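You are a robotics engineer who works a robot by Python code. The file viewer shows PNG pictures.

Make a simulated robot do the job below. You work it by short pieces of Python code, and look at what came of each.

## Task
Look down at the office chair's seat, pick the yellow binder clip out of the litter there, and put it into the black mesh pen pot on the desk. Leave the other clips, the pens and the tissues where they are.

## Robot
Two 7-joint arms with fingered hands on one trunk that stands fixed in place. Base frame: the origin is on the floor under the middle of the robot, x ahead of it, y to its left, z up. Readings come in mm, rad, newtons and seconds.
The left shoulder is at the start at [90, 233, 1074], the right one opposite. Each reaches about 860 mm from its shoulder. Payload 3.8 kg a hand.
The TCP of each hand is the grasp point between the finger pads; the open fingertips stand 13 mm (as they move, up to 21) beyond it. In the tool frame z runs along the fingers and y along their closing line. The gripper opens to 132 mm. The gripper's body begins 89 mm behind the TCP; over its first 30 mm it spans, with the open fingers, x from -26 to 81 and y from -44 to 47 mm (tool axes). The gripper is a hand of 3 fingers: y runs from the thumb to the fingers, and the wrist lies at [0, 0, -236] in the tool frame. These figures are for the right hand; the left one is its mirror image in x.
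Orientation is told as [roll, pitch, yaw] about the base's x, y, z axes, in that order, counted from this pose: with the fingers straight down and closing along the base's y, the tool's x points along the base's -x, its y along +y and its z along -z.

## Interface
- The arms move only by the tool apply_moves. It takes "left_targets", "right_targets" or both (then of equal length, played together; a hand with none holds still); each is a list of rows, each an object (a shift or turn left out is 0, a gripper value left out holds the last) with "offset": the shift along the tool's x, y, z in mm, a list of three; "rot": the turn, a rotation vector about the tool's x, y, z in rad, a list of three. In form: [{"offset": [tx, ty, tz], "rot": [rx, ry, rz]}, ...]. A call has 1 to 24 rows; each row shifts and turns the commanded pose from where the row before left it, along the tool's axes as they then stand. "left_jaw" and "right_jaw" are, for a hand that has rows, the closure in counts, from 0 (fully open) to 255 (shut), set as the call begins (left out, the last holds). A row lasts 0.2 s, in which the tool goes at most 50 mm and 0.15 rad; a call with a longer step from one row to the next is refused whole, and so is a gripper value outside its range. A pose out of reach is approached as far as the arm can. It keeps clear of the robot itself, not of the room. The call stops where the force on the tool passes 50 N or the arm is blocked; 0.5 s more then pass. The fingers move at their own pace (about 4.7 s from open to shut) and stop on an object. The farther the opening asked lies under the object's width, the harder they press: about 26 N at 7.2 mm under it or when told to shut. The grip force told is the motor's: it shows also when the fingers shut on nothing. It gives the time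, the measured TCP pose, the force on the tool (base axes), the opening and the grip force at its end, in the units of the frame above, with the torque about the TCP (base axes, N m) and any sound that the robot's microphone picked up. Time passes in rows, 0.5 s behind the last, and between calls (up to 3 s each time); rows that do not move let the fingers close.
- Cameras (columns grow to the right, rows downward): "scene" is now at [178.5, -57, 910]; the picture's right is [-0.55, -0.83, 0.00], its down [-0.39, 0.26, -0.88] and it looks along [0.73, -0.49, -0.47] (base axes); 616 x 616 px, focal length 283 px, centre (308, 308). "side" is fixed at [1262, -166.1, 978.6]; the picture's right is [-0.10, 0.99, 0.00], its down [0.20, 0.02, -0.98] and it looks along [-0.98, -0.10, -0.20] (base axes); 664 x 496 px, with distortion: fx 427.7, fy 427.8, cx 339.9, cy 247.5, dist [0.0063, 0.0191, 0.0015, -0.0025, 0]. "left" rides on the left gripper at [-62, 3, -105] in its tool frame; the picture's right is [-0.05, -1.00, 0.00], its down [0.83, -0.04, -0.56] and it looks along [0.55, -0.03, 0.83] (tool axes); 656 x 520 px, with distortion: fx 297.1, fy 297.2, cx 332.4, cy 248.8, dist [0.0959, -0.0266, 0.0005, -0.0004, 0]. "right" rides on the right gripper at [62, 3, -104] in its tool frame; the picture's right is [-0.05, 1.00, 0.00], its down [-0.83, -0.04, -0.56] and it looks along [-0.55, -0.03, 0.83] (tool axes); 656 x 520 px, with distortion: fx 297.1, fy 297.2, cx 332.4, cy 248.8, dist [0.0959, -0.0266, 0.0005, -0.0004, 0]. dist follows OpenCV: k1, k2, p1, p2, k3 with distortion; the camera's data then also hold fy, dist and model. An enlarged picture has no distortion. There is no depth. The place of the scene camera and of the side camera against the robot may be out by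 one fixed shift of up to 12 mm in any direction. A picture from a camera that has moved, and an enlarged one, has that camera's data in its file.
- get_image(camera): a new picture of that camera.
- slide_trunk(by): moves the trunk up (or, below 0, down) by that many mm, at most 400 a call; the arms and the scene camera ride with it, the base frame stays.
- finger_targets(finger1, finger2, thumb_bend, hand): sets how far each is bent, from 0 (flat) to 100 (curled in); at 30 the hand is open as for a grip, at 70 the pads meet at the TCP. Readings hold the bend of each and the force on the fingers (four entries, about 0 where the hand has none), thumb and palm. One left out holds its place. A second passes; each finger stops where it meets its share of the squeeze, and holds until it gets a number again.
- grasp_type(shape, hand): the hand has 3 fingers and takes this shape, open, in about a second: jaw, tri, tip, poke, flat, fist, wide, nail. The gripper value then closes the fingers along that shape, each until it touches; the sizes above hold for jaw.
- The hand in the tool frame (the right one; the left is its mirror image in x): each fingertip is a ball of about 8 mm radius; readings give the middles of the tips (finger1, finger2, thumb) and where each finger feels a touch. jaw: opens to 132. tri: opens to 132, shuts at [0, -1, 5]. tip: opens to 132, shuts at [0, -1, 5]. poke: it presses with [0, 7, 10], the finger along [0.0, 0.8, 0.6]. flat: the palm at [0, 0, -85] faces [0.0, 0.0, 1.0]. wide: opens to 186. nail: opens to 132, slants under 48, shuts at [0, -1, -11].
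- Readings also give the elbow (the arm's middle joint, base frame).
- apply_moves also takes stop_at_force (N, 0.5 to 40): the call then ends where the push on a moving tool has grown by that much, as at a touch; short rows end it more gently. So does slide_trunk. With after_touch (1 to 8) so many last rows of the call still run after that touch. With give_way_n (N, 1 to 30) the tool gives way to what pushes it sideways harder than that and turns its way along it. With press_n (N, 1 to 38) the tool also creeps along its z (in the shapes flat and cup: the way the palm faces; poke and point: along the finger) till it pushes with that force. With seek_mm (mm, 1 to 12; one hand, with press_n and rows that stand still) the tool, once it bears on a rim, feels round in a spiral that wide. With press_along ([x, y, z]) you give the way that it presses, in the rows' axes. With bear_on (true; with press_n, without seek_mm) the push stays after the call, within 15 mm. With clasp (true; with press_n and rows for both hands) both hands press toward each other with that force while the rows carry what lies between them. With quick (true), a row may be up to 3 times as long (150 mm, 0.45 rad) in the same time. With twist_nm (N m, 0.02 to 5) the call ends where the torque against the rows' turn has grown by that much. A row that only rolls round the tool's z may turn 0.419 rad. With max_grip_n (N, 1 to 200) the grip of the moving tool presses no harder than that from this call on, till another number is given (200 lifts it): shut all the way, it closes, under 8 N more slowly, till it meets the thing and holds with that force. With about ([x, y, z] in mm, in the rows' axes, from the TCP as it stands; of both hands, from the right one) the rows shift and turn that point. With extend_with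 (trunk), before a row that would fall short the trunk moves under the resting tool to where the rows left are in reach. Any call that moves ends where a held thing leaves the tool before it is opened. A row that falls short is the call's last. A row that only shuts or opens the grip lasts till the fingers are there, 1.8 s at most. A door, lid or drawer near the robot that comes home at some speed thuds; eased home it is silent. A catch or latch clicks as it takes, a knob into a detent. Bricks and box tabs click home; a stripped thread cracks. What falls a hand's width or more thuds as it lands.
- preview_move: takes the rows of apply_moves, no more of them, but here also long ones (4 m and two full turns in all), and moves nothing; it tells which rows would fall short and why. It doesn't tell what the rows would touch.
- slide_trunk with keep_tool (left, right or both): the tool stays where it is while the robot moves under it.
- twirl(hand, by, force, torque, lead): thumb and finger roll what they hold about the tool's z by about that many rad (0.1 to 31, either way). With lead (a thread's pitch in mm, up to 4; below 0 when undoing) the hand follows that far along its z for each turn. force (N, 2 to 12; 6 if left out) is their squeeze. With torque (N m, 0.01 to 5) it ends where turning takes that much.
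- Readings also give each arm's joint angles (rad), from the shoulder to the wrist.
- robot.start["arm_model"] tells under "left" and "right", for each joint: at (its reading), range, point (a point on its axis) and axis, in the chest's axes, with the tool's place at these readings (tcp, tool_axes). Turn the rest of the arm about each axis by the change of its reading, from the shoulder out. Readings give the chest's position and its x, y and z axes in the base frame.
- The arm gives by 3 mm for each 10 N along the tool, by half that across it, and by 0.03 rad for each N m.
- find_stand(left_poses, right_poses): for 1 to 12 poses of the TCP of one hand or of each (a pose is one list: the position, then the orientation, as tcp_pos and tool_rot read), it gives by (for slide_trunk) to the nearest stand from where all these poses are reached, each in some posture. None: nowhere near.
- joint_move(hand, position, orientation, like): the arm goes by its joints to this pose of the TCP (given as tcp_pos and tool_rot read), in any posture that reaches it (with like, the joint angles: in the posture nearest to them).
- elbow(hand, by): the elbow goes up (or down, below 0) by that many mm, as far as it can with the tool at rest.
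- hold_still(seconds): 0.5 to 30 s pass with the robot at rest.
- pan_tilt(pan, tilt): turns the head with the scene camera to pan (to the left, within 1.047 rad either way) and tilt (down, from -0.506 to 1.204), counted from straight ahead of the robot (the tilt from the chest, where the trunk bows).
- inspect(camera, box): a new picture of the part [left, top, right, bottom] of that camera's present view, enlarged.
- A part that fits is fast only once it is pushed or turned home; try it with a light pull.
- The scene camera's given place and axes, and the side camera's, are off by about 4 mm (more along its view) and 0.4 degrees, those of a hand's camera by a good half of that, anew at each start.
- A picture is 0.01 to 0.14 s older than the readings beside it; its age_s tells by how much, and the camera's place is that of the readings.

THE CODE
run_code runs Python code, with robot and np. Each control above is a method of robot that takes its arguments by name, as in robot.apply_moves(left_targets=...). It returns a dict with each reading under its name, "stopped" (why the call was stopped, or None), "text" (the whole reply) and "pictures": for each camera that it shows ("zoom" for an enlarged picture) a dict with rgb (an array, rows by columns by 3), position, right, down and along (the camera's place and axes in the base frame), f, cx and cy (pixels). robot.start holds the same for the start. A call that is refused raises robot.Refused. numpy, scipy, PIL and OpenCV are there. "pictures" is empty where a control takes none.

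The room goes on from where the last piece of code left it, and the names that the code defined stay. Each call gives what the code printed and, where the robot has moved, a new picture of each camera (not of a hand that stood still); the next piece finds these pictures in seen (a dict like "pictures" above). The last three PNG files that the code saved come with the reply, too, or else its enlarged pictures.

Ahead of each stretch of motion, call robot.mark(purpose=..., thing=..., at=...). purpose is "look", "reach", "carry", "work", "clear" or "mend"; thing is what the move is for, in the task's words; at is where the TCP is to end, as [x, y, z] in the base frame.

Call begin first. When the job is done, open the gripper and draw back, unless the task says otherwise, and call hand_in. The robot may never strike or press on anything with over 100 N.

Request:
begin()

```text
The code runs in /workdir/runs/start0.
time_s: 0.0
left_tcp_pos: [439.5, 4.1, 1054.6]
left_tool_rot: [0.0, 0.001, 0.003]
left_ft_force: [0.9, 0.8, 0.2]
left_moment: [0.0, 0.01, 0.0]
left_gripper_width: 131.8
left_grip_force: 0.1
left_shape: jaw
left_bend: [30.0, 30.0, 30.0]
left_finger forces: [0.1, 0.0, 0.0, 0.1, 0.0, 0.0]
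left_fingertips: [[-12.2, 74.3, 4.5], [11.9, 73.9, 4.8], [-0.3, -75.0, 3.1]]
left_joint angles: [2.36, 0.764, -1.129, 1.621, -1.176, 1.85, -0.094]
left_elbow: [386.1, 281.5, 1197.0]
right_tcp_pos: [300.0, -320.4, 1144.7]
right_tool_rot: [0.0, 0.001, 0.0]
right_ft_force: [-0.9, -0.8, -1.1]
right_moment: [-0.01, -0.01, -0.04]
right_gripper_width: 131.8
right_grip_force: 0.0
right_shape: jaw
right_bend: [30.0, 30.0, 30.0]
right_finger forces: [0.0, 0.1, 0.1, 0.0, 0.0, 0.1]
right_fingertips: [[12.2, 73.9, 5.2], [-11.3, 74.6, 4.4], [0.8, -74.2, 3.9]]
right_joint angles: [0.974, 2.354, 0.183, 1.918, -0.618, 1.869, 2.236]
right_elbow: [72.2, -476.8, 1270.8]
trunk travel left (down, up): [-362.0, 120.0]
chest position: [44.8, 0.7, 1060.7]
chest axes: [[0.8826, 0.0, -0.4702], [0.0, 1.0, 0.0], [0.4702, 0.0, 0.8826]]
head pan, tilt: [-0.588, 0.49]
at 0 s; pictures: scene, right, left, side
```

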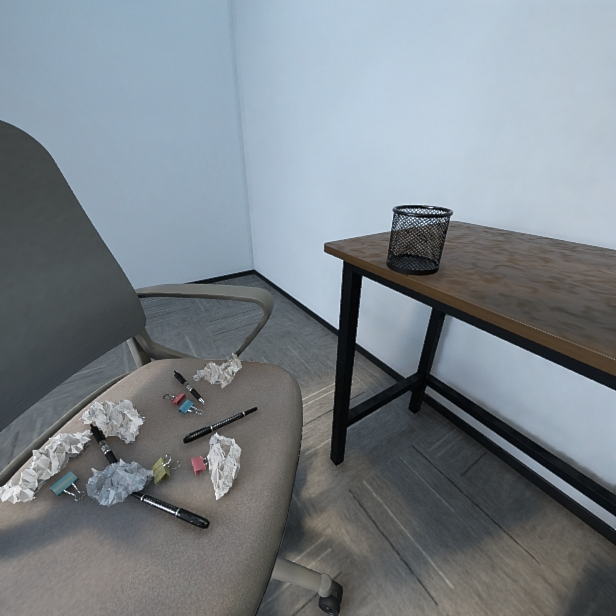

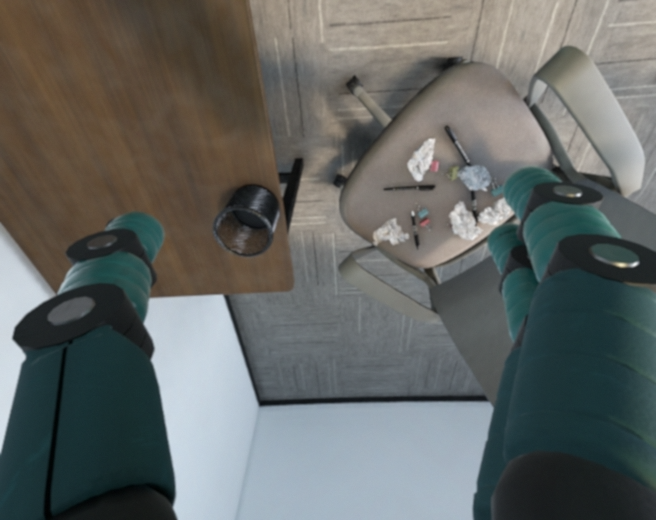

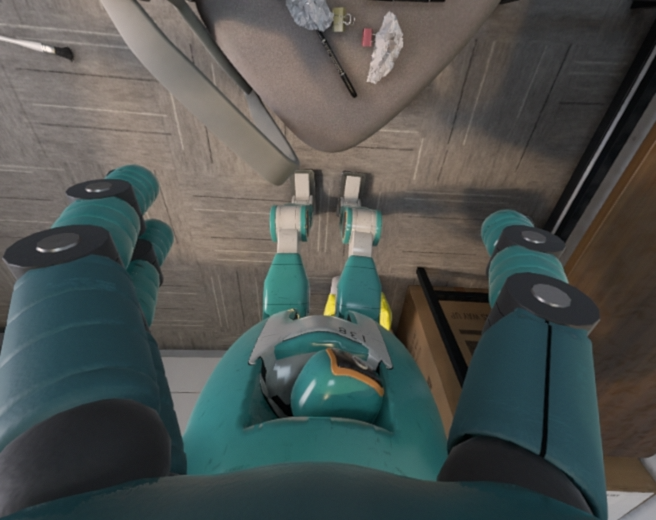

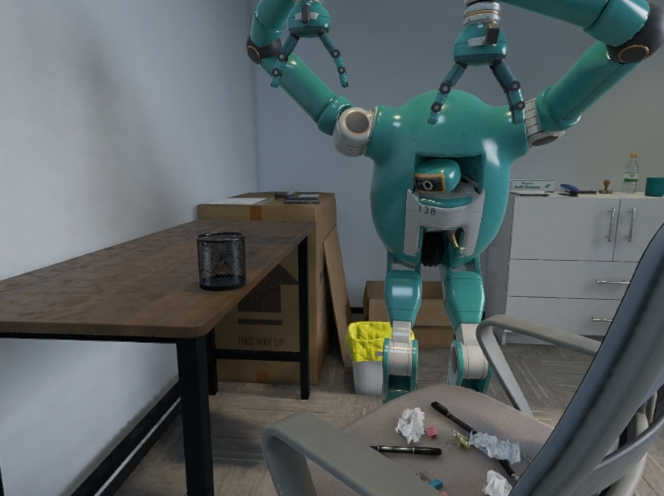

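```python
from PIL import Image
import cv2, json
S=robot.start
for k,v in S.items():
    if k not in ('pictures','text'): print(k, v)
for k,p in S['pictures'].items():
    print(k,{a:b for a,b in p.items() if a!='rgb'})
z1=robot.inspect(camera='scene',box=[115,420,215,520])
z2=robot.inspect(camera='left',box=[290,0,400,87])
z3=robot.inspect(camera='side',box=[410,400,520,482])
for z in (z1,z2,z3): print({a:(b if a!='rgb' else b.shape) for a,b in z['pictures']['zoom'].items()})
```

```text
stopped None
time_s 0.0
left_tcp_pos [439.5, 4.1, 1054.6]
left_tool_rot [0.0, 0.001, 0.003]
left_ft_force [0.9, 0.8, 0.2]
left_moment [0.0, 0.01, 0.0]
left_gripper_width 131.8
left_grip_force 0.1
left_shape jaw
left_bend [30.0, 30.0, 30.0]
left_finger forces [0.1, 0.0, 0.0, 0.1, 0.0, 0.0]
left_fingertips [[-12.2, 74.3, 4.5], [11.9, 73.9, 4.8], [-0.3, -75.0, 3.1]]
left_joint angles [2.36, 0.764, -1.129, 1.621, -1.176, 1.85, -0.094]
left_elbow [386.1, 281.5, 1197.0]
right_tcp_pos [300.0, -320.4, 1144.7]
right_tool_rot [0.0, 0.001, 0.0]
right_ft_force [-0.9, -0.8, -1.1]
right_moment [-0.01, -0.01, -0.04]
right_gripper_width 131.8
right_grip_force 0.0
right_shape jaw
right_bend [30.0, 30.0, 30.0]
right_finger forces [0.0, 0.1, 0.1, 0.0, 0.0, 0.1]
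right_fingertips [[12.2, 73.9, 5.2], [-11.3, 74.6, 4.4], [0.8, -74.2, 3.9]]
right_joint angles [0.974, 2.354, 0.183, 1.918, -0.618, 1.869, 2.236]
right_elbow [72.2, -476.8, 1270.8]
trunk travel left (down, up) [-362.0, 120.0]
chest position [44.8, 0.7, 1060.7]
chest axes [[0.8826, 0.0, -0.4702], [0.0, 1.0, 0.0], [0.4702, 0.0, 0.8826]]
head pan, tilt [-0.588, 0.49]
arm_model {'left': {'at': [2.35934, 0.76515, -1.12888, 1.62054, -1.17635, 1.84987, -0.09425], 'range': [[-1.15192, 2.96706], [-0.40143, 2.56563], [-2.56563, 2.56563], [0.03491, 2.51327], [-2.86234, 2.86234], [-2.00713, 2.00713], [-3.00197, 3.00197]], 'point': [[20.0, 173.9, 0.0], [34.4, 232.6, 33.3], [95.3, 255.9, 104.7], [237.0, 282.4, 280.9], [250.9, 197.0, 330.5], [241.0, 3.4, 388.6], [266.9, 3.4, 340.0]], 'axis': [[0.0, -0.9553, -0.2955], [-0.7093, -0.2083, 0.6734], [-0.63, -0.2412, -0.7382], [0.7764, -0.2171, -0.5916], [0.0489, 0.9567, -0.287], [0.8785, 0.0955, 0.4682], [-0.4704, 0.0008, 0.8825]], 'slides': [False, False, False, False, False, False, False], 'tcp': [352.2, 3.2, 180.0], 'tool_axes': [[-0.8825, -0.0015, -0.4704], [-0.0009, 1.0, -0.0014], [0.4704, -0.0008, -0.8825]]}, 'right': {'at': [0.97337, 2.35358, 0.18343, 1.91829, -0.61767, 1.86977, 2.23524], 'range': [[-1.15192, 2.96706], [-0.40143, 2.56563], [-2.56563, 2.56563], [0.03491, 2.51327], [-2.86234, 2.86234], [-2.00713, 2.00713], [-3.00197, 3.00197]], 'point': [[20.0, -173.9, 0.0], [36.9, -240.3, 8.5], [-0.3, -314.7, 58.0], [-74.5, -477.9, 198.1], [-30.9, -439.7, 279.3], [75.4, -320.5, 403.6], [101.3, -320.4, 355.0]], 'axis': [[0.0, -0.9553, 0.2955], [-0.5625, -0.2443, -0.7899], [-0.3839, -0.7689, 0.5112], [-0.8226, 0.5363, 0.1891], [0.5252, 0.589, 0.6141], [-0.5443, 0.7873, -0.2896], [0.4704, 0.0006, -0.8824]], 'slides': [False, False, False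, False, False, False, False], 'tcp': [186.6, -320.3, 195.0], 'tool_axes': [[-0.8824, 0.0001, -0.4704], [-0.0002, 1.0, 0.0006], [0.4704, 0.0006, -0.8824]]}}
scene {'position': array([178.5, -57. , 910. ]), 'right': array([-0.5543, -0.8323,  0.    ]), 'down': array([-0.3924,  0.2613, -0.8819]), 'along': array([ 0.734 , -0.4888, -0.4714]), 'f': 283.4, 'cx': 308.0, 'cy': 308.0, 'age_s': 0.031}
right {'position': array([ 236.8, -317.2, 1249.6]), 'right': array([0.0523, 0.9986, 0.003 ]), 'down': array([ 0.8308, -0.0452,  0.5547]), 'along': array([ 0.5541, -0.0265, -0.8321]), 'f': 297.1, 'cx': 332.4, 'cy': 248.8, 'fy': 297.2, 'dist': array([ 0.0959, -0.0266,  0.0005, -0.0004,  0.    ]), 'model': 'radial', 'age_s': 0.029}
left {'position': array([ 502.9,    5.9, 1160.2]), 'right': array([ 0.0538, -0.9986,  0.0014]), 'down': array([-0.8312, -0.0441,  0.5542]), 'along': array([-0.5534, -0.0311, -0.8323]), 'f': 297.1, 'cx': 332.4, 'cy': 248.8, 'fy': 297.2, 'dist': array([ 0.0959, -0.0266,  0.0005, -0.0004,  0.    ]), 'model': 'radial', 'age_s': 0.02}
side {'position': array([1262. , -166.1,  978.6]), 'right': array([-0.1003,  0.995 ,  0.    ]), 'down': array([ 0.1978,  0.0199, -0.98  ]), 'along': array([-0.9751, -0.0983, -0.1988]), 'f': 427.7, 'cx': 339.9, 'cy': 247.5, 'fy': 427.8, 'dist': array([ 0.0063,  0.0191,  0.0015, -0.0025,  0.    ]), 'model': 'radial', 'age_s': 0.018}
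{'position': array([178.5, -57. , 910. ]), 'right': array([-0.5543, -0.8323,  0.    ]), 'down': array([-0.3924,  0.2613, -0.8819]), 'along': array([ 0.734 , -0.4888, -0.4714]), 'f': 1745.9, 'cx': 1188.9, 'cy': -689.9, 'age_s': 0.031, 'rgb': (616, 616, 3)}
{'position': array([ 502.9,    5.9, 1160.2]), 'right': array([ 0.0538, -0.9986,  0.0014]), 'down': array([-0.8312, -0.0441,  0.5542]), 'along': array([-0.5534, -0.0311, -0.8323]), 'f': 1820.4, 'cx': 252.9, 'cy': 1468.8, 'age_s': 0.02, 'rgb': (521, 656, 3)}
{'position': array([1262. , -166.1,  978.6]), 'right': array([-0.1003,  0.995 ,  0.    ]), 'down': array([ 0.1978,  0.0199, -0.98  ]), 'along': array([-0.9751, -0.0983, -0.1988]), 'f': 2584.8, 'cx': -423.6, 'cy': -914.5, 'age_s': 0.018, 'rgb': (498, 664, 3)}
at 0 s; pictures: 002_zoom.png, 003_zoom.png, 004_zoom.png
```

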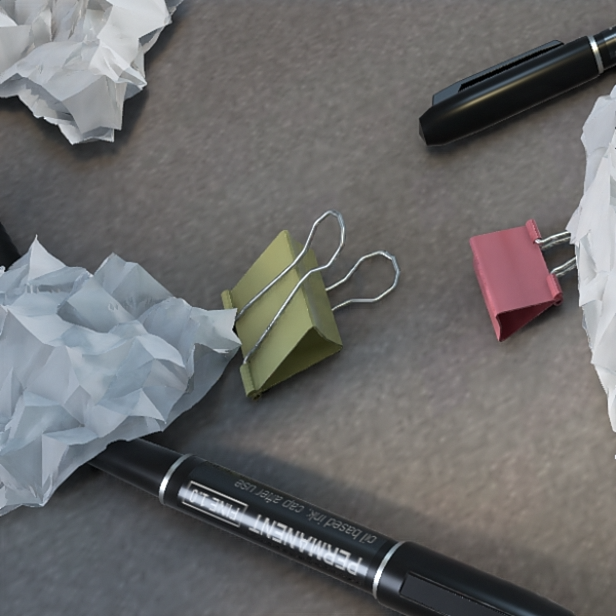

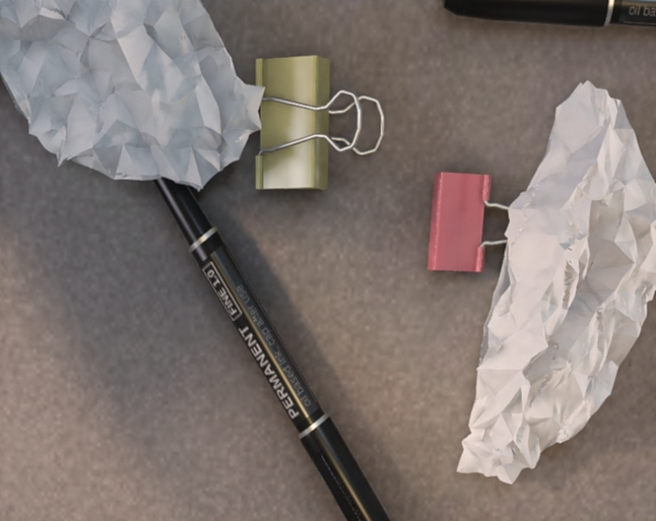

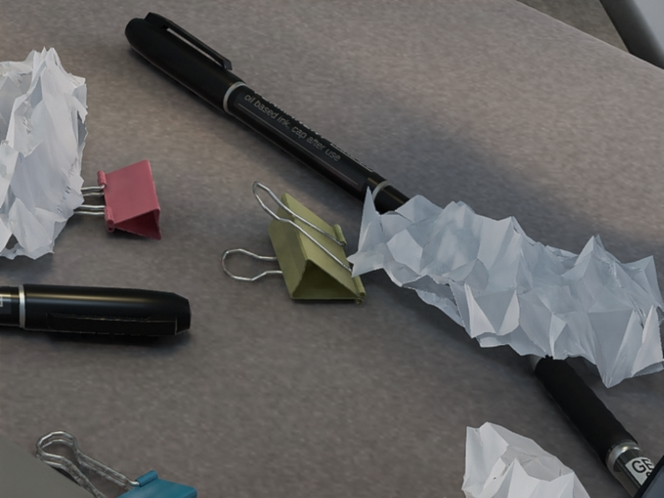

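```python
Z1,Z2,Z3=[z['pictures']['zoom'] for z in (z1,z2,z3)]
def ray(c,u,v):
    if 'dist' in c:
        K=np.array([[c['f'],0,c['cx']],[0,c.get('fy',c['f']),c['cy']],[0,0,1.]])
        x,y=cv2.undistortPoints(np.array([[[u,v]]],float),K,np.array(c['dist']))[0,0]
    else:
        x=(u-c['cx'])/c['f'];y=(v-c['cy'])/c['f']
    d=c['along']+x*c['right']+y*c['down']
    return np.array(c['position'],float),d/np.linalg.norm(d)
def tri(*obs):
    A=np.zeros((3,3));b=np.zeros(3);R=[]
    for c,u,v in obs:
        o,d=ray(c,u,v);M=np.eye(3)-np.outer(d,d);A+=M;b+=M@o;R.append((o,M))
    p=np.linalg.solve(A,b)
    return p.round(1),[round(float(np.linalg.norm(M@(p-o))),1) for o,M in R]
def onz(c,u,v,z):
    o,d=ray(c,u,v);return (o+d*(z-o[2])/d[2]).round(1)
def proj(c,p):
    q=np.array(p,float)-c['position'];x,y,z=q@c['right'],q@c['down'],q@c['along']
    if 'dist' in c:
        K=np.array([[c['f'],0,c['cx']],[0,c.get('fy',c['f']),c['cy']],[0,0,1.]])
        return cv2.projectPoints(np.array([[x,y,z]]),np.zeros(3),np.zeros(3),K,np.array(c['dist']))[0][0,0]
    return np.array([c['cx']+c['f']*x/z,c['cy']+c['f']*y/z])
print('near top',tri((Z1,314,329),(Z2,316,189),(Z3,286,194)))
print('far top',tri((Z1,286,230),(Z2,318,56),(Z3,305,262)))
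print('near bottom back',tri((Z1,342,347),(Z2,327,188)))
print('far bottom back',tri((Z2,330,58),(Z3,292,299)))
print('near lip',tri((Z1,252,395),(Z2,257,189),(Z3,338,226)))
print('far lip',tri((Z1,226,292),(Z2,257,59),(Z3,362,298)))
print('upper handle tip',tri((Z1,338,213),(Z2,360,120),(Z3,254,184)))
print('lower handle tip',tri((Z1,396,263),(Z2,383,125),(Z3,223,262)))
print('pen ring1',tri((Z1,172,473),(Z2,204,240),(Z3,379,188)))
print('pen ring2',tri((Z1,385,565),(Z2,314,425),(Z3,231,91)))
z4=robot.inspect(camera='right',box=[400,130,510,217])
z5=robot.inspect(camera='scene',box=[365,185,475,295])
z6=robot.inspect(camera='side',box=[165,220,275,302])
```

```text
near top (array([521.1, -17.7, 478.4]), [3.9, 4.2, 0.5])
far top (array([553.6, -16.6, 478.1]), [3.8, 4.9, 1.1])
near bottom back (array([522.6, -21.4, 464.3]), [4.2, 4.2])
far bottom back (array([553.6, -18.3, 465.3]), [2.6, 2.6])
near lip (array([ 5.203e+02, -5.000e-01,  4.676e+02]), [4.3, 5.1, 1.0])
far lip (array([553. ,   0.9, 466.9]), [4.3, 5.4, 1.2])
upper handle tip (array([538.3, -29.9, 492.9]), [3.8, 5.1, 1.3])
lower handle tip (array([538.5, -38.2, 465.4]), [4.0, 4.9, 1.1])
pen ring1 (array([506.5,  15.7, 472.8]), [2.6, 4.7, 2.2])
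pen ring2 (array([457.8, -22.5, 473. ]), [2.0, 4.9, 3.0])
at 0 s; pictures: 005_zoom.png, 006_zoom.png, 007_zoom.png
```

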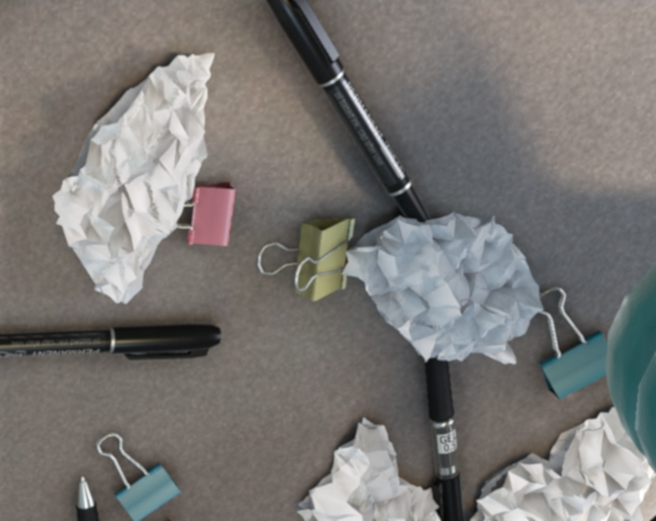

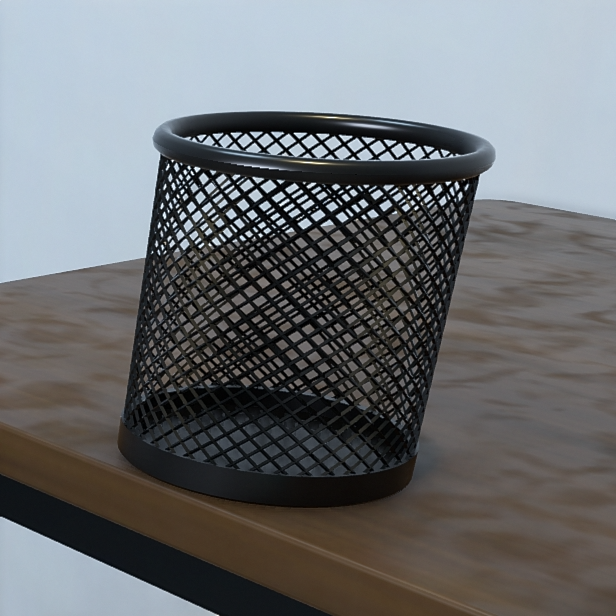

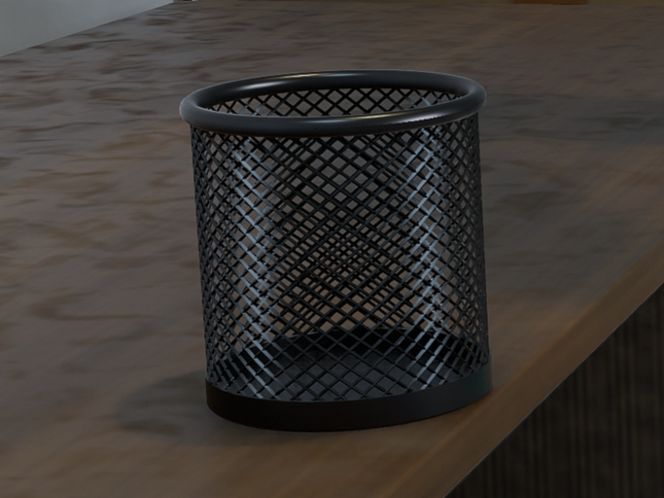

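```python
np.set_printoptions(suppress=True,precision=3)
Z4,Z5,Z6=[z['pictures']['zoom'] for z in (z4,z5,z6)]
z7=robot.inspect(camera='right',box=[195,175,305,262]);Z7=z7['pictures']['zoom']
print('near top',tri((Z2,316,189),(Z4,320,229)))
print('far top',tri((Z2,318,56),(Z4,313,301)))
print('near lip',tri((Z2,257,189),(Z4,353,219)))
print('lower handle',tri((Z2,383,125),(Z4,259,259)))
print('pen ring1',tri((Z2,204,240),(Z4,401,188)))
print('pen ring2',tri((Z2,314,425),(Z4,333,79)))
print('near top',tri((Z1,314,329),(Z2,316,189),(Z3,286,194),(Z4,320,229)))
P=S['pictures']
for k in ('scene','side'):
    Image.fromarray(P[k]['rgb']).resize((P[k]['rgb'].shape[1]*2,P[k]['rgb'].shape[0]*2),Image.LANCZOS).save(k+'2.png')
Image.fromarray(Z7['rgb']).save('z7.png')
```

```text
near top (array([520.3, -12.8, 469.2]), [1.4, 1.4])
far top (array([552.9, -11.1, 471.1]), [1.3, 1.3])
near lip (array([519.9,   5.2, 459.1]), [1.1, 1.1])
lower handle (array([538. , -32.8, 455.4]), [1.6, 1.6])
pen ring1 (array([505.4,  21.5, 464.3]), [1.4, 1.4])
pen ring2 (array([456.4, -16.9, 465.4]), [1.5, 1.5])
near top (array([519.4, -17. , 478. ]), [4.9, 4.0, 0.7, 3.8])
at 0 s; pictures: scene2.png, side2.png, z7.png
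```

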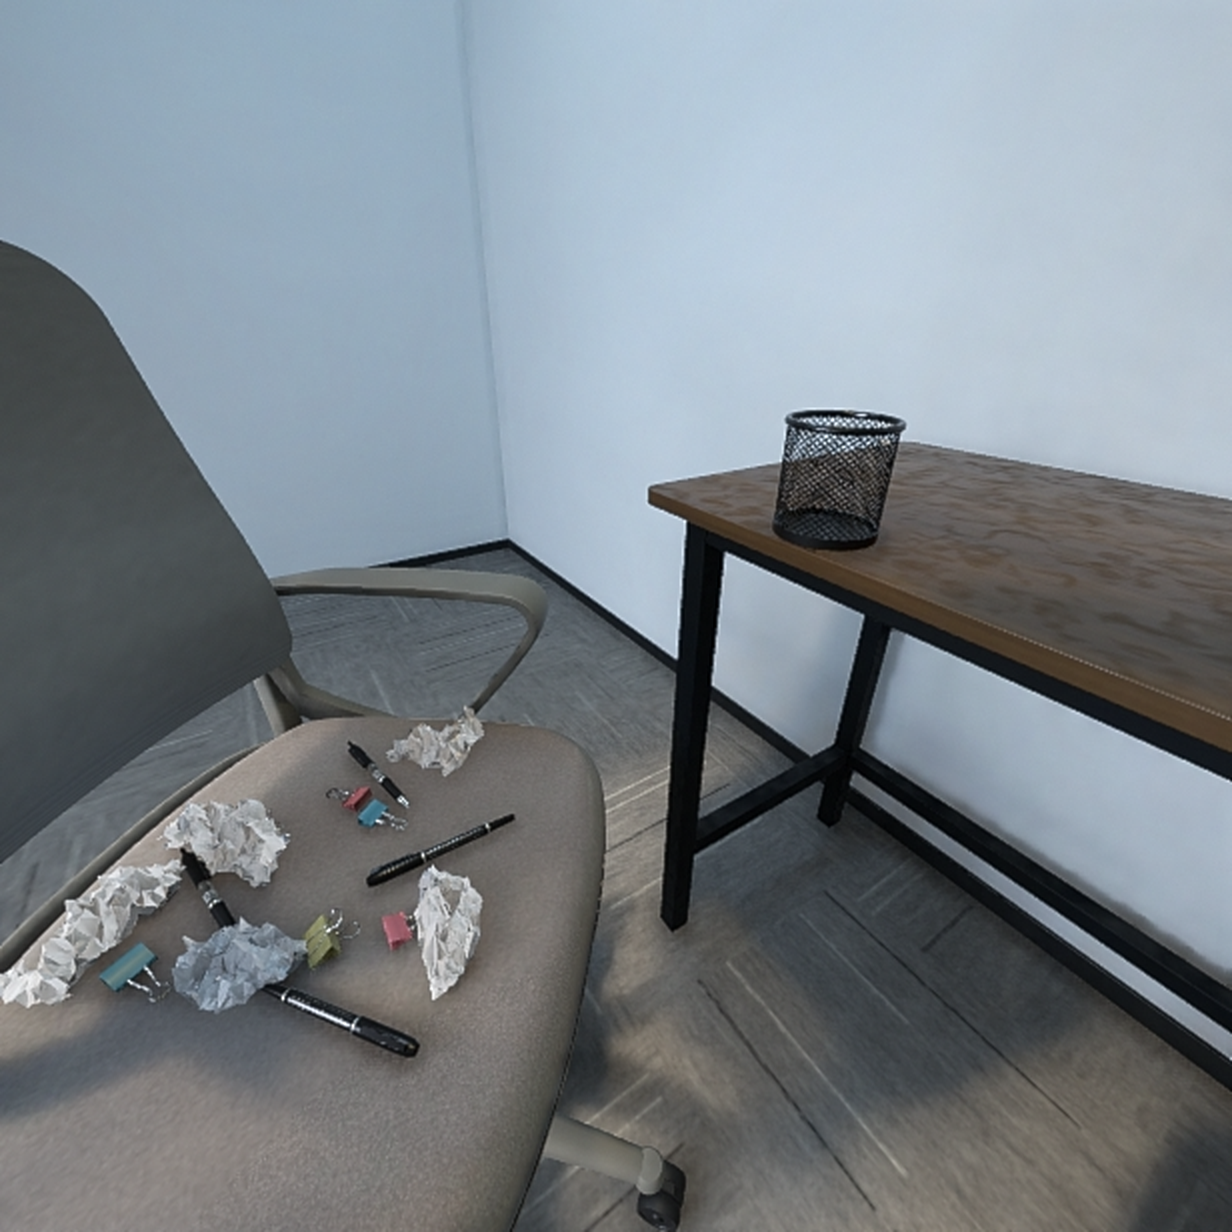

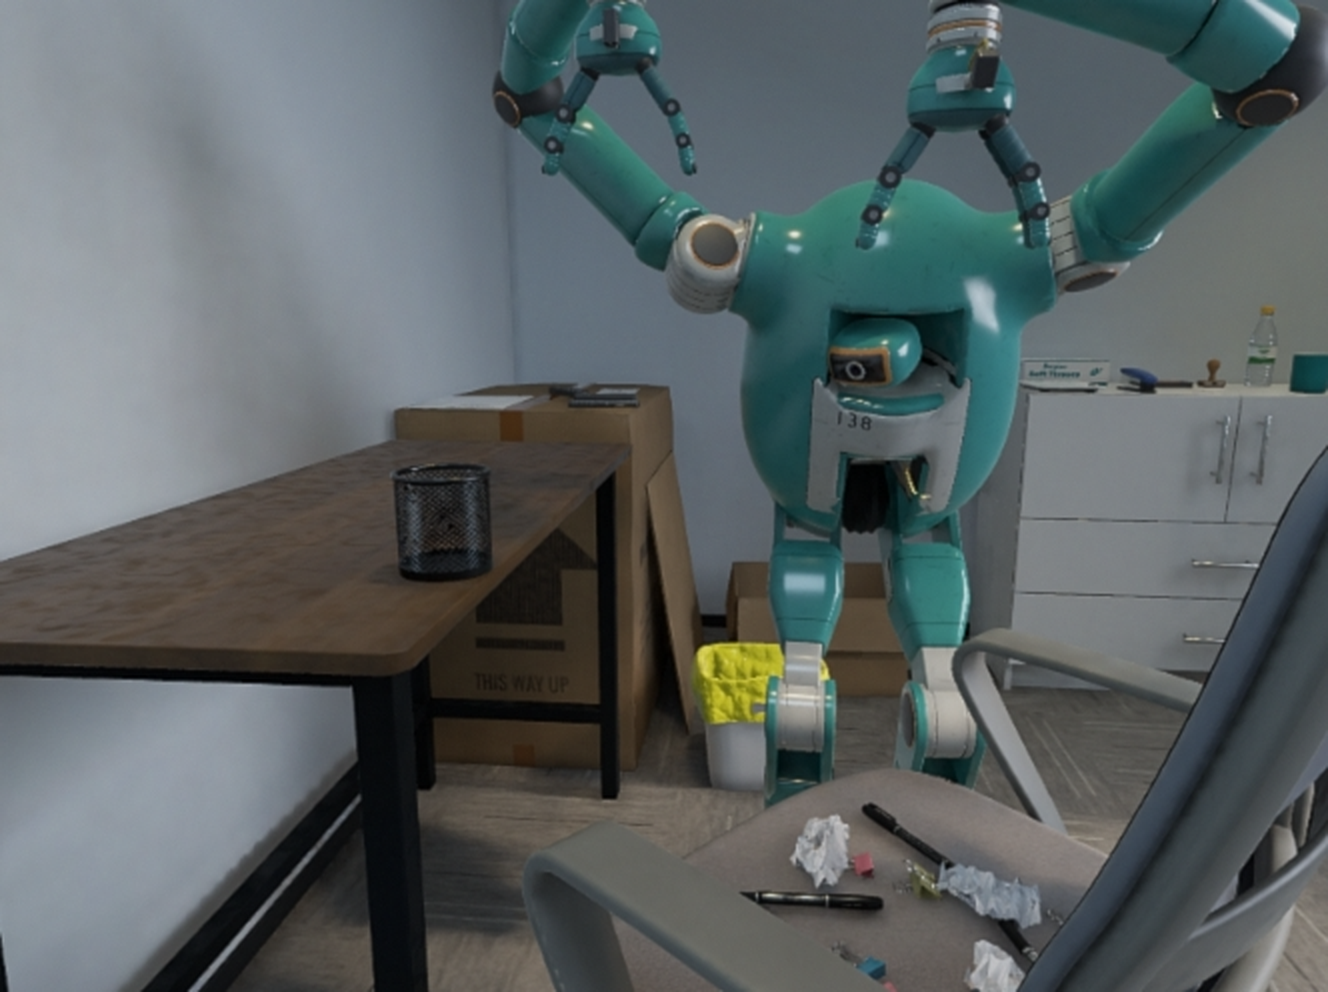

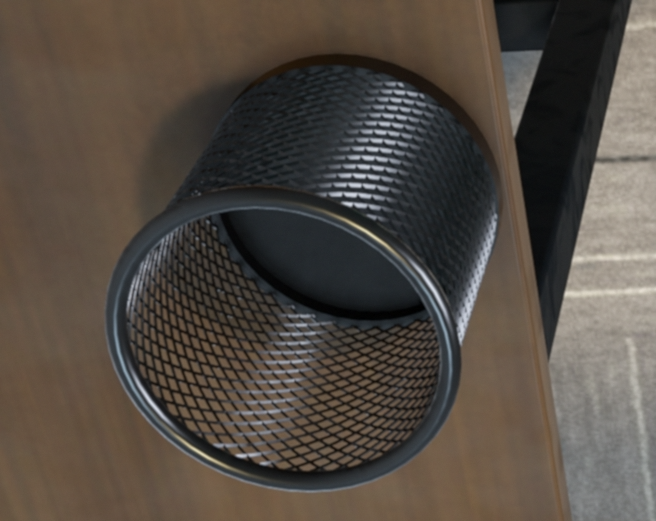

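```python
print('rim',tri((Z5,324,146),(Z6,333,103),(Z7,284,338)))
print('rim',tri((Z5,324,146),(Z6,333,103)),tri((Z5,324,146),(Z7,284,338)),tri((Z6,333,103),(Z7,284,338)))
print('base',tri((Z5,268,458),(Z6,349,394)))
p,_=tri((Z5,324,146),(Z6,333,103),(Z7,284,338))
print('dia',onz(Z7,106,320,p[2])-onz(Z7,461,358,p[2]), onz(Z7,127,320,p[2])-onz(Z7,440,358,p[2]))
sc,sd,rc,lc=P['scene'],P['side'],P['right'],P['left']
print('desk corner',tri((sc,325,244),(sd,203,327),(rc,292,290)))
print('far arm front',tri((sc,268,293),(sd,280,422),(rc,343,265)))
print('near arm front',tri((sd,490,318),(rc,568,50),(lc,285,180)))
for yaw in (np.pi/2,-np.pi/2):
    for h in ('left','right'):
        try:
            r=robot.find_stand(**{h+'_poses':[[537,-10,470,0,0,yaw],[537,-10,600,0,0,yaw]]})
            print(h,yaw,r['text'])
            r=robot.find_stand(**{h+'_poses':[[537,-10,470,0,0,yaw],[537,-10,600,0,0,yaw],[p[0],p[1],p[2]+50,0,0,yaw]]})
            print(h,yaw,'+pot',r['text'])
        except robot.Refused as e: print(e)
```

```text
rim (array([ 473.5, -475. ,  832.8]), [1.0, 2.9, 3.1])
rim (array([ 473.8, -477.4,  833.1]), [1.0, 1.0]) (array([ 471.7, -472. ,  833.2]), [1.2, 1.2]) (array([ 474.4, -474.6,  833. ]), [2.9, 2.9])
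base (array([ 473.7, -477.6,  737.4]), [0.3, 0.3])
dia [-16.9 -92.8   0. ] [-16.3 -81.5   0. ]
desk corner (array([ 681. , -432.1,  737.3]), [4.4, 3.1, 3.5])
far arm front (array([ 721.5, -309.4,  619.4]), [12.3, 6.9, 10.0])
near arm front (array([282.4,  86.5, 613.3]), [5.0, 7.2, 8.8])
left 1.5707963267948966 by: -200.0
left 1.5707963267948966 +pot by: None
right 1.5707963267948966 by: -100.0
right 1.5707963267948966 +pot by: -100.0
left -1.5707963267948966 by: -200.0
left -1.5707963267948966 +pot by: None
right -1.5707963267948966 by: -100.0
right -1.5707963267948966 +pot by: -100.0
at 0 s; pictures: scene, side
```

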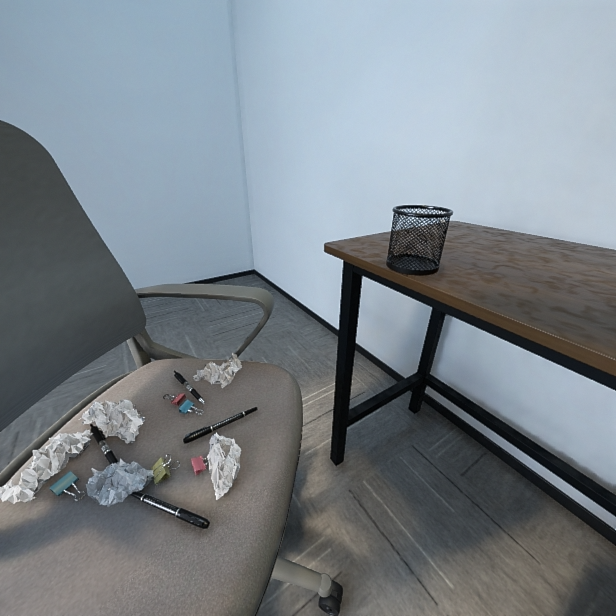

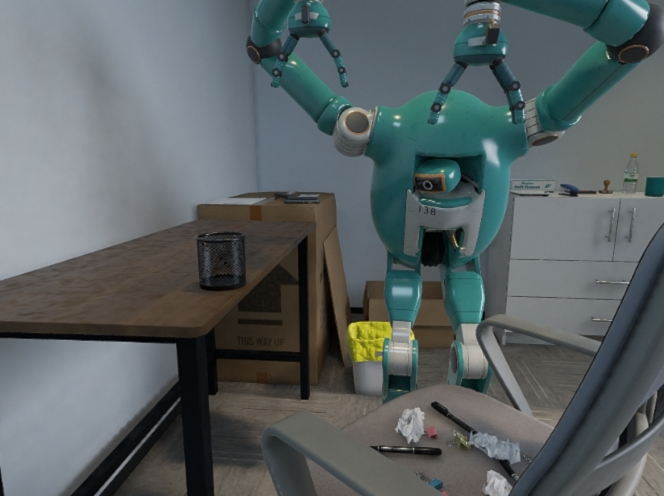

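```python
from scipy.spatial.transform import Rotation as Rot, Slerp
R0=np.diag([-1.,1,-1])
def Rof(rpy): return Rot.from_euler('xyz',rpy).as_matrix()@R0
def rows_from(p,R,poses):
    rows=[];p=np.array(p,float)
    for q,Q in poses:
        q=np.array(q,float)
        rows.append({'offset':(R.T@(q-p)).round(3).tolist(),'rot':Rot.from_matrix(R.T@Q).as_rotvec().round(5).tolist()})
        p,R=q,Q
    return rows
def bez(pts,t):
    pts=[np.array(a,float) for a in pts]
    while len(pts)>1: pts=[a*(1-t)+b*t for a,b in zip(pts,pts[1:])]
    return pts[0]
def path(pts,Ra,Rb,n,ease=0.6):
    T=np.linspace(0,1,400);C=np.array([bez(pts,t) for t in T]);L=np.r_[0,np.cumsum(np.linalg.norm(np.diff(C,axis=0),axis=1))]
    sl=Slerp([0,1],Rot.from_matrix([Ra,Rb]));out=[]
    for i in range(1,n+1):
        u=i/n;s=min(1,(1-ease)*u+ease*(3*u*u-2*u**3))
        out.append((bez(pts,np.interp(s*L[-1],L,T)),sl(s).as_matrix()))
    return out
def mx(rows): return max(np.linalg.norm(r['offset']) for r in rows),max(np.linalg.norm(r['rot']) for r in rows)
p0=np.array(S['right_tcp_pos']);Ra=Rof(S['right_tool_rot']);Rg=Rof([0,0,np.pi/2+0.045])
for dz in (100,120,150):
    d=np.array([0,0,dz])
    ps=path([p0,np.array([400,-300,750])+d,np.array([500,-200,590])+d,np.array([536,-14,560])+d],Ra,Rg,20)
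    ps.append((np.array([536,-12,465])+d,Rg))
    rows=rows_from(p0,Ra,ps)
    print(dz,mx(rows[:-1]),robot.preview_move(right_targets=rows)['text'])
```

```text
100 (np.float64(43.32170892289454), np.float64(0.10478002385951246)) right hand would fall short: row 13, 14, 15, 16, 17, 18, 19, 20, 21 (row 13: joint 1, 2 at its end (1 is at the shoulder); short by 23.0 mm and 0.052 rad; another posture of the arm reaches the last pose; with extend_with the robot looks for a place from which the rows are in reach)
right fingertips at the last pose, as now bent (base frame): [[464.0, -27.0, 561.0], [463.0, -3.0, 561.0], [612.0, -8.0, 562.0]]
120 (np.float64(42.199224222727125), np.float64(0.10478002385951246)) right hand would fall short: row 13, 14, 15, 16, 17, 18, 19, 20, 21 (row 13: joint 1, 2 at its end (1 is at the shoulder); short by 23.0 mm and 0.052 rad; another posture of the arm reaches the last pose; with extend_with the robot looks for a place from which the rows are in reach)
right fingertips at the last pose, as now bent (base frame): [[464.0, -27.0, 581.0], [463.0, -3.0, 581.0], [612.0, -8.0, 582.0]]
150 (np.float64(40.538758811784064), np.float64(0.10478002385951246)) right hand would fall short: row 13, 14, 15, 16, 17, 18, 19, 20, 21 (row 13: joint 2 at its end (1 is at the shoulder); short by 20.0 mm and 0.052 rad; another posture of the arm reaches the last pose; with extend_with the robot looks for a place from which the rows are in reach)
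right fingertips at the last pose, as now bent (base frame): [[464.0, -27.0, 611.0], [463.0, -3.0, 611.0], [612.0, -8.0, 612.0]]
at 0 s; pictures: scene, side
```

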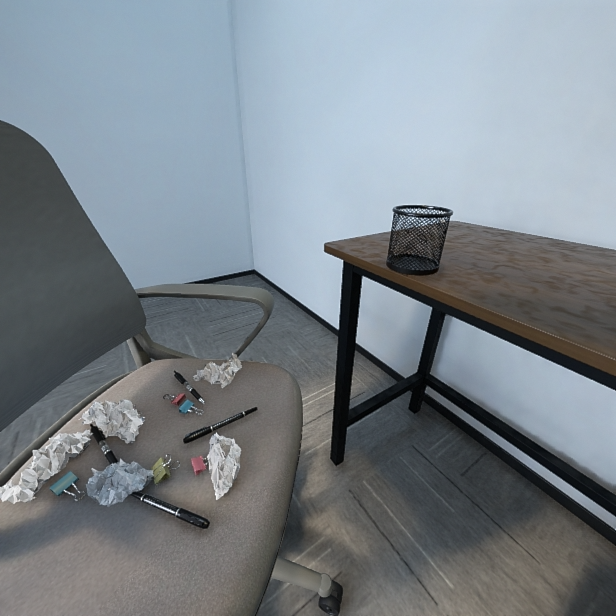

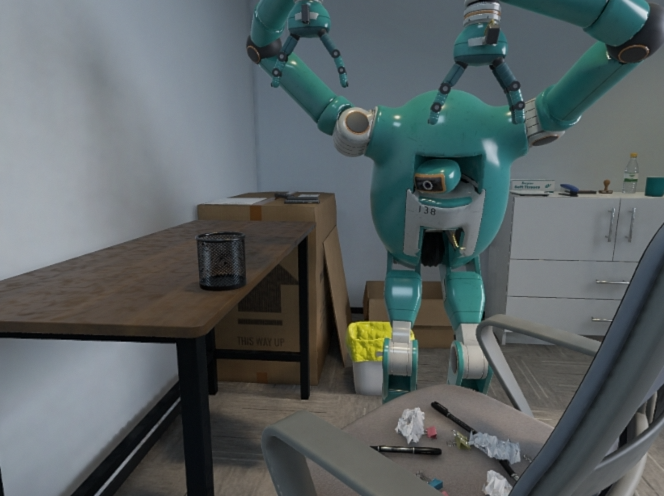

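```python
from scipy.optimize import least_squares
AM=S['arm_model']
def fk(h,q,cp,ca):
    m=AM[h];R=np.eye(3);t=np.zeros(3);pts=[]
    for i in range(7):
        a=np.array(m['axis'][i]);a=a/np.linalg.norm(a);p=np.array(m['point'][i])
        pts.append(R@p+t)
        Ri=Rot.from_rotvec(a*(q[i]-m['at'][i])).as_matrix()
        t=t+R@(p-Ri@p);R=R@Ri
    C=np.array(ca).T;cp=np.array(cp)
    return cp+C@(R@np.array(m['tcp'])+t), C@R@np.array(m['tool_axes']).T, np.array([cp+C@p for p in pts])
cp0,ca0=np.array(S['chest position']),S['chest axes']
q0=np.array(S['right_joint angles'])
print(fk('right',q0,cp0,ca0))
print(fk('left',S['left_joint angles'],cp0,ca0)[2])
rng=np.array(AM['right']['range'])
def ik(p,R,cp,ca,qi,w=1.0,qref=None):
    qref=qi if qref is None else qref
    def f(q):
        a,B,_=fk('right',q,cp,ca)
        return np.r_[a-p,300*Rot.from_matrix(B@R.T).as_rotvec(),w*(q-qref)]
    r=least_squares(f,np.clip(qi,rng[:,0]+.02,rng[:,1]-.02),bounds=(rng[:,0]+.01,rng[:,1]-.01))
    return r.x,np.linalg.norm(r.fun[:6])
np.random.seed(0)
cp=cp0-[0,0,120]
sol=[]
for i in range(40):
    q,e=ik(np.array([536,-14,560]),Rg,cp,ca0,np.random.uniform(rng[:,0],rng[:,1]),w=0.3)
    if e<1: sol.append(q)
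for q in sorted(sol,key=lambda q:q[2]): print(q,fk('right',q,cp,ca0)[2][3].round())
```

```text
(array([ 301.369, -319.598, 1145.239]), array([[-1.   ,  0.001,  0.002],
       [ 0.001,  1.   ,  0.001],
       [-0.002,  0.001, -1.   ]]), array([[  62.452, -173.2  , 1051.296],
       [  81.376, -239.597, 1050.857],
       [  71.774, -313.98 , 1112.051],
       [  72.053, -477.143, 1270.631],
       [ 148.705, -438.975, 1321.836],
       [ 300.993, -319.84 , 1381.635],
       [ 301.074, -319.73 , 1326.563]]))
[[  62.452  174.6   1051.296]
 [  90.815  233.297 1073.928]
 [ 178.153  256.48  1108.351]
 [ 386.066  282.698 1197.323]
 [ 421.502  197.22  1234.533]
 [ 439.746    3.559 1290.367]
 [ 439.76     3.596 1235.294]]
[ 2.412  0.266 -2.556  1.354 -0.513  0.604  0.751] [ 392. -140. 1027.]
[ 2.318  0.388 -2.345  1.359 -0.877  0.713  0.964] [ 405. -179. 1009.]
[ 2.267  0.435 -2.246  1.362  2.127 -0.775 -2.11 ] [ 410. -195.  998.]
[ 2.095  0.54  -1.942  1.368 -1.337  0.981  1.143] [ 415. -236.  956.]
[ 1.879  0.584 -1.593  1.371 -1.618  1.223  1.169] [ 411. -265.  899.]
[ 1.566  0.506 -1.08   1.366 -2.004  1.571  1.082] [ 384. -271.  809.]
[ 1.518  0.477 -0.996  1.364  1.068 -1.626 -2.087] [ 378. -268.  794.]
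[ 1.508  0.47  -0.977  1.363 -2.09   1.638  1.047] [ 376. -267.  791.]
[ 1.48   0.449 -0.926  1.362  1.006 -1.671 -2.114] [ 372. -264.  782.]
[ 1.462  0.434 -0.892  1.362  0.976 -1.693 -2.128] [ 369. -261.  777.]
[ 1.369  0.337 -0.702  1.357  0.788 -1.808 -2.225] [ 350. -243.  747.]
[ 1.227  0.06  -0.294  1.348 -2.852  1.983  0.609] [ 305. -180.  703.]
[ 1.227  0.06  -0.294  1.348 -2.852  1.983  0.609] [ 305. -180.  703.]
[ 1.224  0.049 -0.28   1.348  0.269 -1.986 -2.545] [ 304. -177.  702.]
[ 1.213  0.005 -0.223  1.347  0.191 -1.997 -2.597] [ 298. -167.  700.]
[ 1.201 -0.266  0.138  1.347  2.852  1.983  0.224] [264. -98. 703.]
[ 1.201 -0.266  0.138  1.347  2.852  1.983  0.224] [264. -98. 703.]
[ 1.201 -0.266  0.138  1.347  2.852  1.983  0.224] [264. -98. 703.]
[ 1.235 -0.391  0.33   1.349  2.636  1.929  0.086] [252. -66. 716.]
at 0 s; pictures: none, as the robot has not moved
```

```python
qg=np.array([1.879,0.584,-1.593,1.371,-1.618,1.223,1.169])
for s in np.linspace(0,1,11):
    a,B,pts=fk('right',q0+(qg-q0)*s,cp,ca0);print(round(s,1),a.round(),B[:,2].round(2),'elbow',pts[3].round(),'wrist',pts[5].round())
d=np.array([0,0,120])
for c1,c2 in (([520,-320,1000],[540,-260,600]),([600,-320,1000],[560,-260,620]),([450,-280,950],[520,-200,620]),([400,-220,900],[500,-160,640])):
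    ps=path([p0,np.array(c1)+d,np.array(c2)+d,np.array([536,-14,560])+d],Ra,Rg,22)
    ps.append((np.array([536,-12,465])+d,Rg))
    rows=rows_from(p0,Ra,ps)
    print(c1,c2,mx(rows[:-1]),robot.preview_move(right_targets=rows)['text'])
```

```text
0.0 [ 301. -320. 1025.] [ 0.  0. -1.] elbow [  72. -477. 1151.] wrist [ 301. -320. 1262.]
0.1 [ 346. -345.  996.] [ 0.04  0.17 -0.99] elbow [  96. -511. 1107.] wrist [ 338. -385. 1229.]
0.2 [ 393. -357.  954.] [ 0.04  0.3  -0.95] elbow [ 128. -532. 1061.] wrist [ 382. -427. 1179.]
0.3 [ 438. -351.  901.] [ 0.03  0.39 -0.92] elbow [ 168. -540. 1018.] wrist [ 432. -442. 1119.]
0.4 [ 478. -325.  843.] [-0.01  0.44 -0.9 ] elbow [ 212. -533.  978.] wrist [ 481. -429. 1056.]
0.5 [ 510. -282.  784.] [-0.06  0.45 -0.89] elbow [ 257. -513.  945.] wrist [ 525. -388.  995.]
0.6 [ 531. -228.  728.] [-0.11  0.42 -0.9 ] elbow [ 302. -480.  920.] wrist [ 557. -326.  941.]
0.7 [ 540. -168.  675.] [-0.15  0.35 -0.93] elbow [ 342. -436.  903.] wrist [ 575. -250.  894.]
0.8 [ 541. -110.  629.] [-0.15  0.24 -0.96] elbow [ 374. -384.  895.] wrist [ 577. -167.  856.]
0.9 [538. -58. 590.] [-0.1   0.12 -0.99] elbow [ 398. -326.  894.] wrist [562. -87. 824.]
1.0 [536. -14. 560.] [-0.  0. -1.] elbow [ 411. -265.  899.] wrist [536. -14. 796.]
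[520, -320, 1000] [540, -260, 600] (np.float64(40.689432411868324), np.float64(0.09530002623294496)) right hand would fall short: row 13, 14, 15, 16, 17, 18, 19, 20, 21, 22, 23 (row 13: joint 2 at its end (1 is at the shoulder); short by 10.0 mm and 0.017 rad; another posture of the arm reaches the last pose; with extend_with the robot looks for a place from which the rows are in reach)
right fingertips at the last pose, as now bent (base frame): [[464.0, -27.0, 581.0], [462.0, -3.0, 581.0], [612.0, -8.0, 582.0]]
[600, -320, 1000] [560, -260, 620] (np.float64(42.45379980637776), np.float64(0.09530002623294496)) right hand would fall short: row 13, 14, 15, 16, 17, 18, 19, 20, 21, 22, 23 (row 13: joint 2 at its end (1 is at the shoulder); short by 43.0 mm and 0.087 rad; another posture of the arm reaches the last pose; with extend_with the robot looks for a place from which the rows are in reach)
right fingertips at the last pose, as now bent (base frame): [[463.0, -27.0, 581.0], [462.0, -3.0, 581.0], [612.0, -8.0, 582.0]]
[450, -280, 950] [520, -200, 620] (np.float64(37.59485710838651), np.float64(0.09530002623294496)) right hand would fall short: row 13, 14, 15, 16, 17, 18, 19, 20, 21, 22, 23 (row 13: joint 2 at its end (1 is at the shoulder); short by 13.0 mm and 0.035 rad; another posture of the arm reaches the last pose; with extend_with the robot looks for a place from which the rows are in reach)
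right fingertips at the last pose, as now bent (base frame): [[464.0, -27.0, 581.0], [463.0, -3.0, 581.0], [612.0, -8.0, 582.0]]
[400, -220, 900] [500, -160, 640] (np.float64(36.13985359682576), np.float64(0.09530002623294496)) right hand would fall short: row 13, 14, 15, 16, 17, 18, 19, 20, 21, 22, 23 (row 13: joint 2 at its end (1 is at the shoulder); short by 21.0 mm and 0.052 rad; another posture of the arm reaches the last pose; with extend_with the robot looks for a place from which the rows are in reach)
right fingertips at the last pose, as now bent (base frame): [[464.0, -27.0, 581.0], [463.0, -3.0, 581.0], [612.0, -8.0, 582.0]]
at 0 s; pictures: scene, side
```

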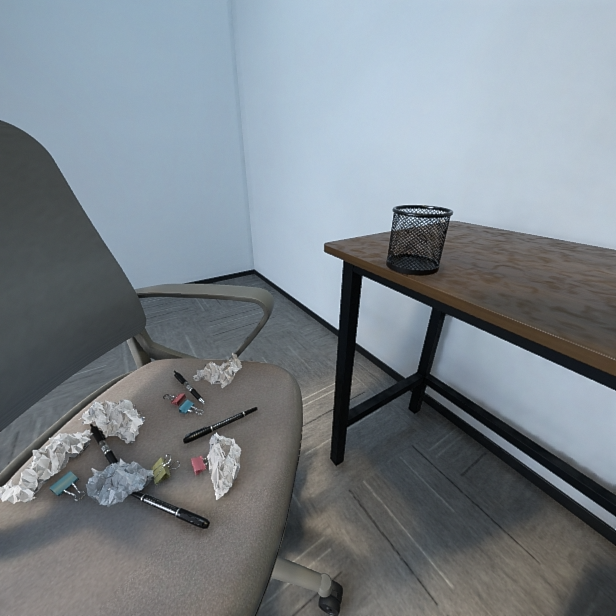

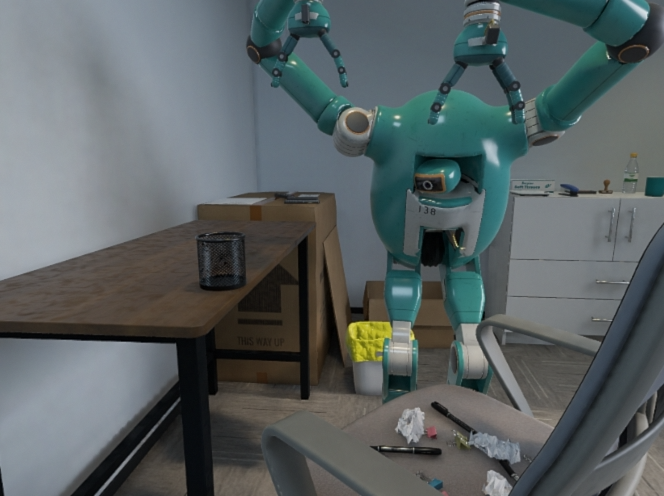

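```python
robot.mark(purpose='look',thing="office chair's seat",at=S['right_tcp_pos'])
r=robot.pan_tilt(pan=0.0,tilt=0.85);print(r['text'])
z8=robot.inspect(camera='scene',box=[170,190,430,450]);Z8=z8['pictures']['zoom']
```

```text
time_s: 1.4
left_tcp_pos: [439.5, 4.1, 1054.6]
left_tool_rot: [0.0, 0.001, 0.003]
left_ft_force: [0.7, -0.5, 0.0]
left_moment: [0.02, -0.03, -0.01]
left_gripper_width: 131.8
left_grip_force: 0.1
left_shape: jaw
left_bend: [30.0, 30.0, 30.0]
left_finger forces: [0.0, 0.1, 0.0, 0.0, 0.0, 0.0]
left_fingertips: [[-12.2, 74.3, 4.5], [11.9, 73.9, 4.8], [-0.3, -75.0, 3.1]]
left_joint angles: [2.36, 0.764, -1.129, 1.621, -1.176, 1.85, -0.094]
left_elbow: [386.1, 281.5, 1197.0]
right_tcp_pos: [300.0, -320.4, 1144.7]
right_tool_rot: [0.0, 0.001, 0.0]
right_ft_force: [-0.4, -0.9, 0.2]
right_moment: [0.0, 0.0, 0.03]
right_gripper_width: 131.8
right_grip_force: 0.0
right_shape: jaw
right_bend: [30.0, 30.0, 30.0]
right_finger forces: [0.0, 0.0, 0.0, 0.0, 0.0, 0.0]
right_fingertips: [[12.2, 73.9, 5.2], [-11.3, 74.6, 4.4], [0.8, -74.2, 3.9]]
right_joint angles: [0.974, 2.354, 0.183, 1.918, -0.618, 1.869, 2.236]
right_elbow: [72.2, -476.8, 1270.8]
trunk travel left (down, up): [-362.0, 120.0]
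chest position: [44.8, 0.7, 1060.7]
chest axes: [[0.8826, 0.0, -0.4702], [0.0, 1.0, 0.0], [0.4702, 0.0, 0.8826]]
head pan, tilt: [0.0, 0.85]
at 1 s; pictures: scene, side, 028_zoom.png
```

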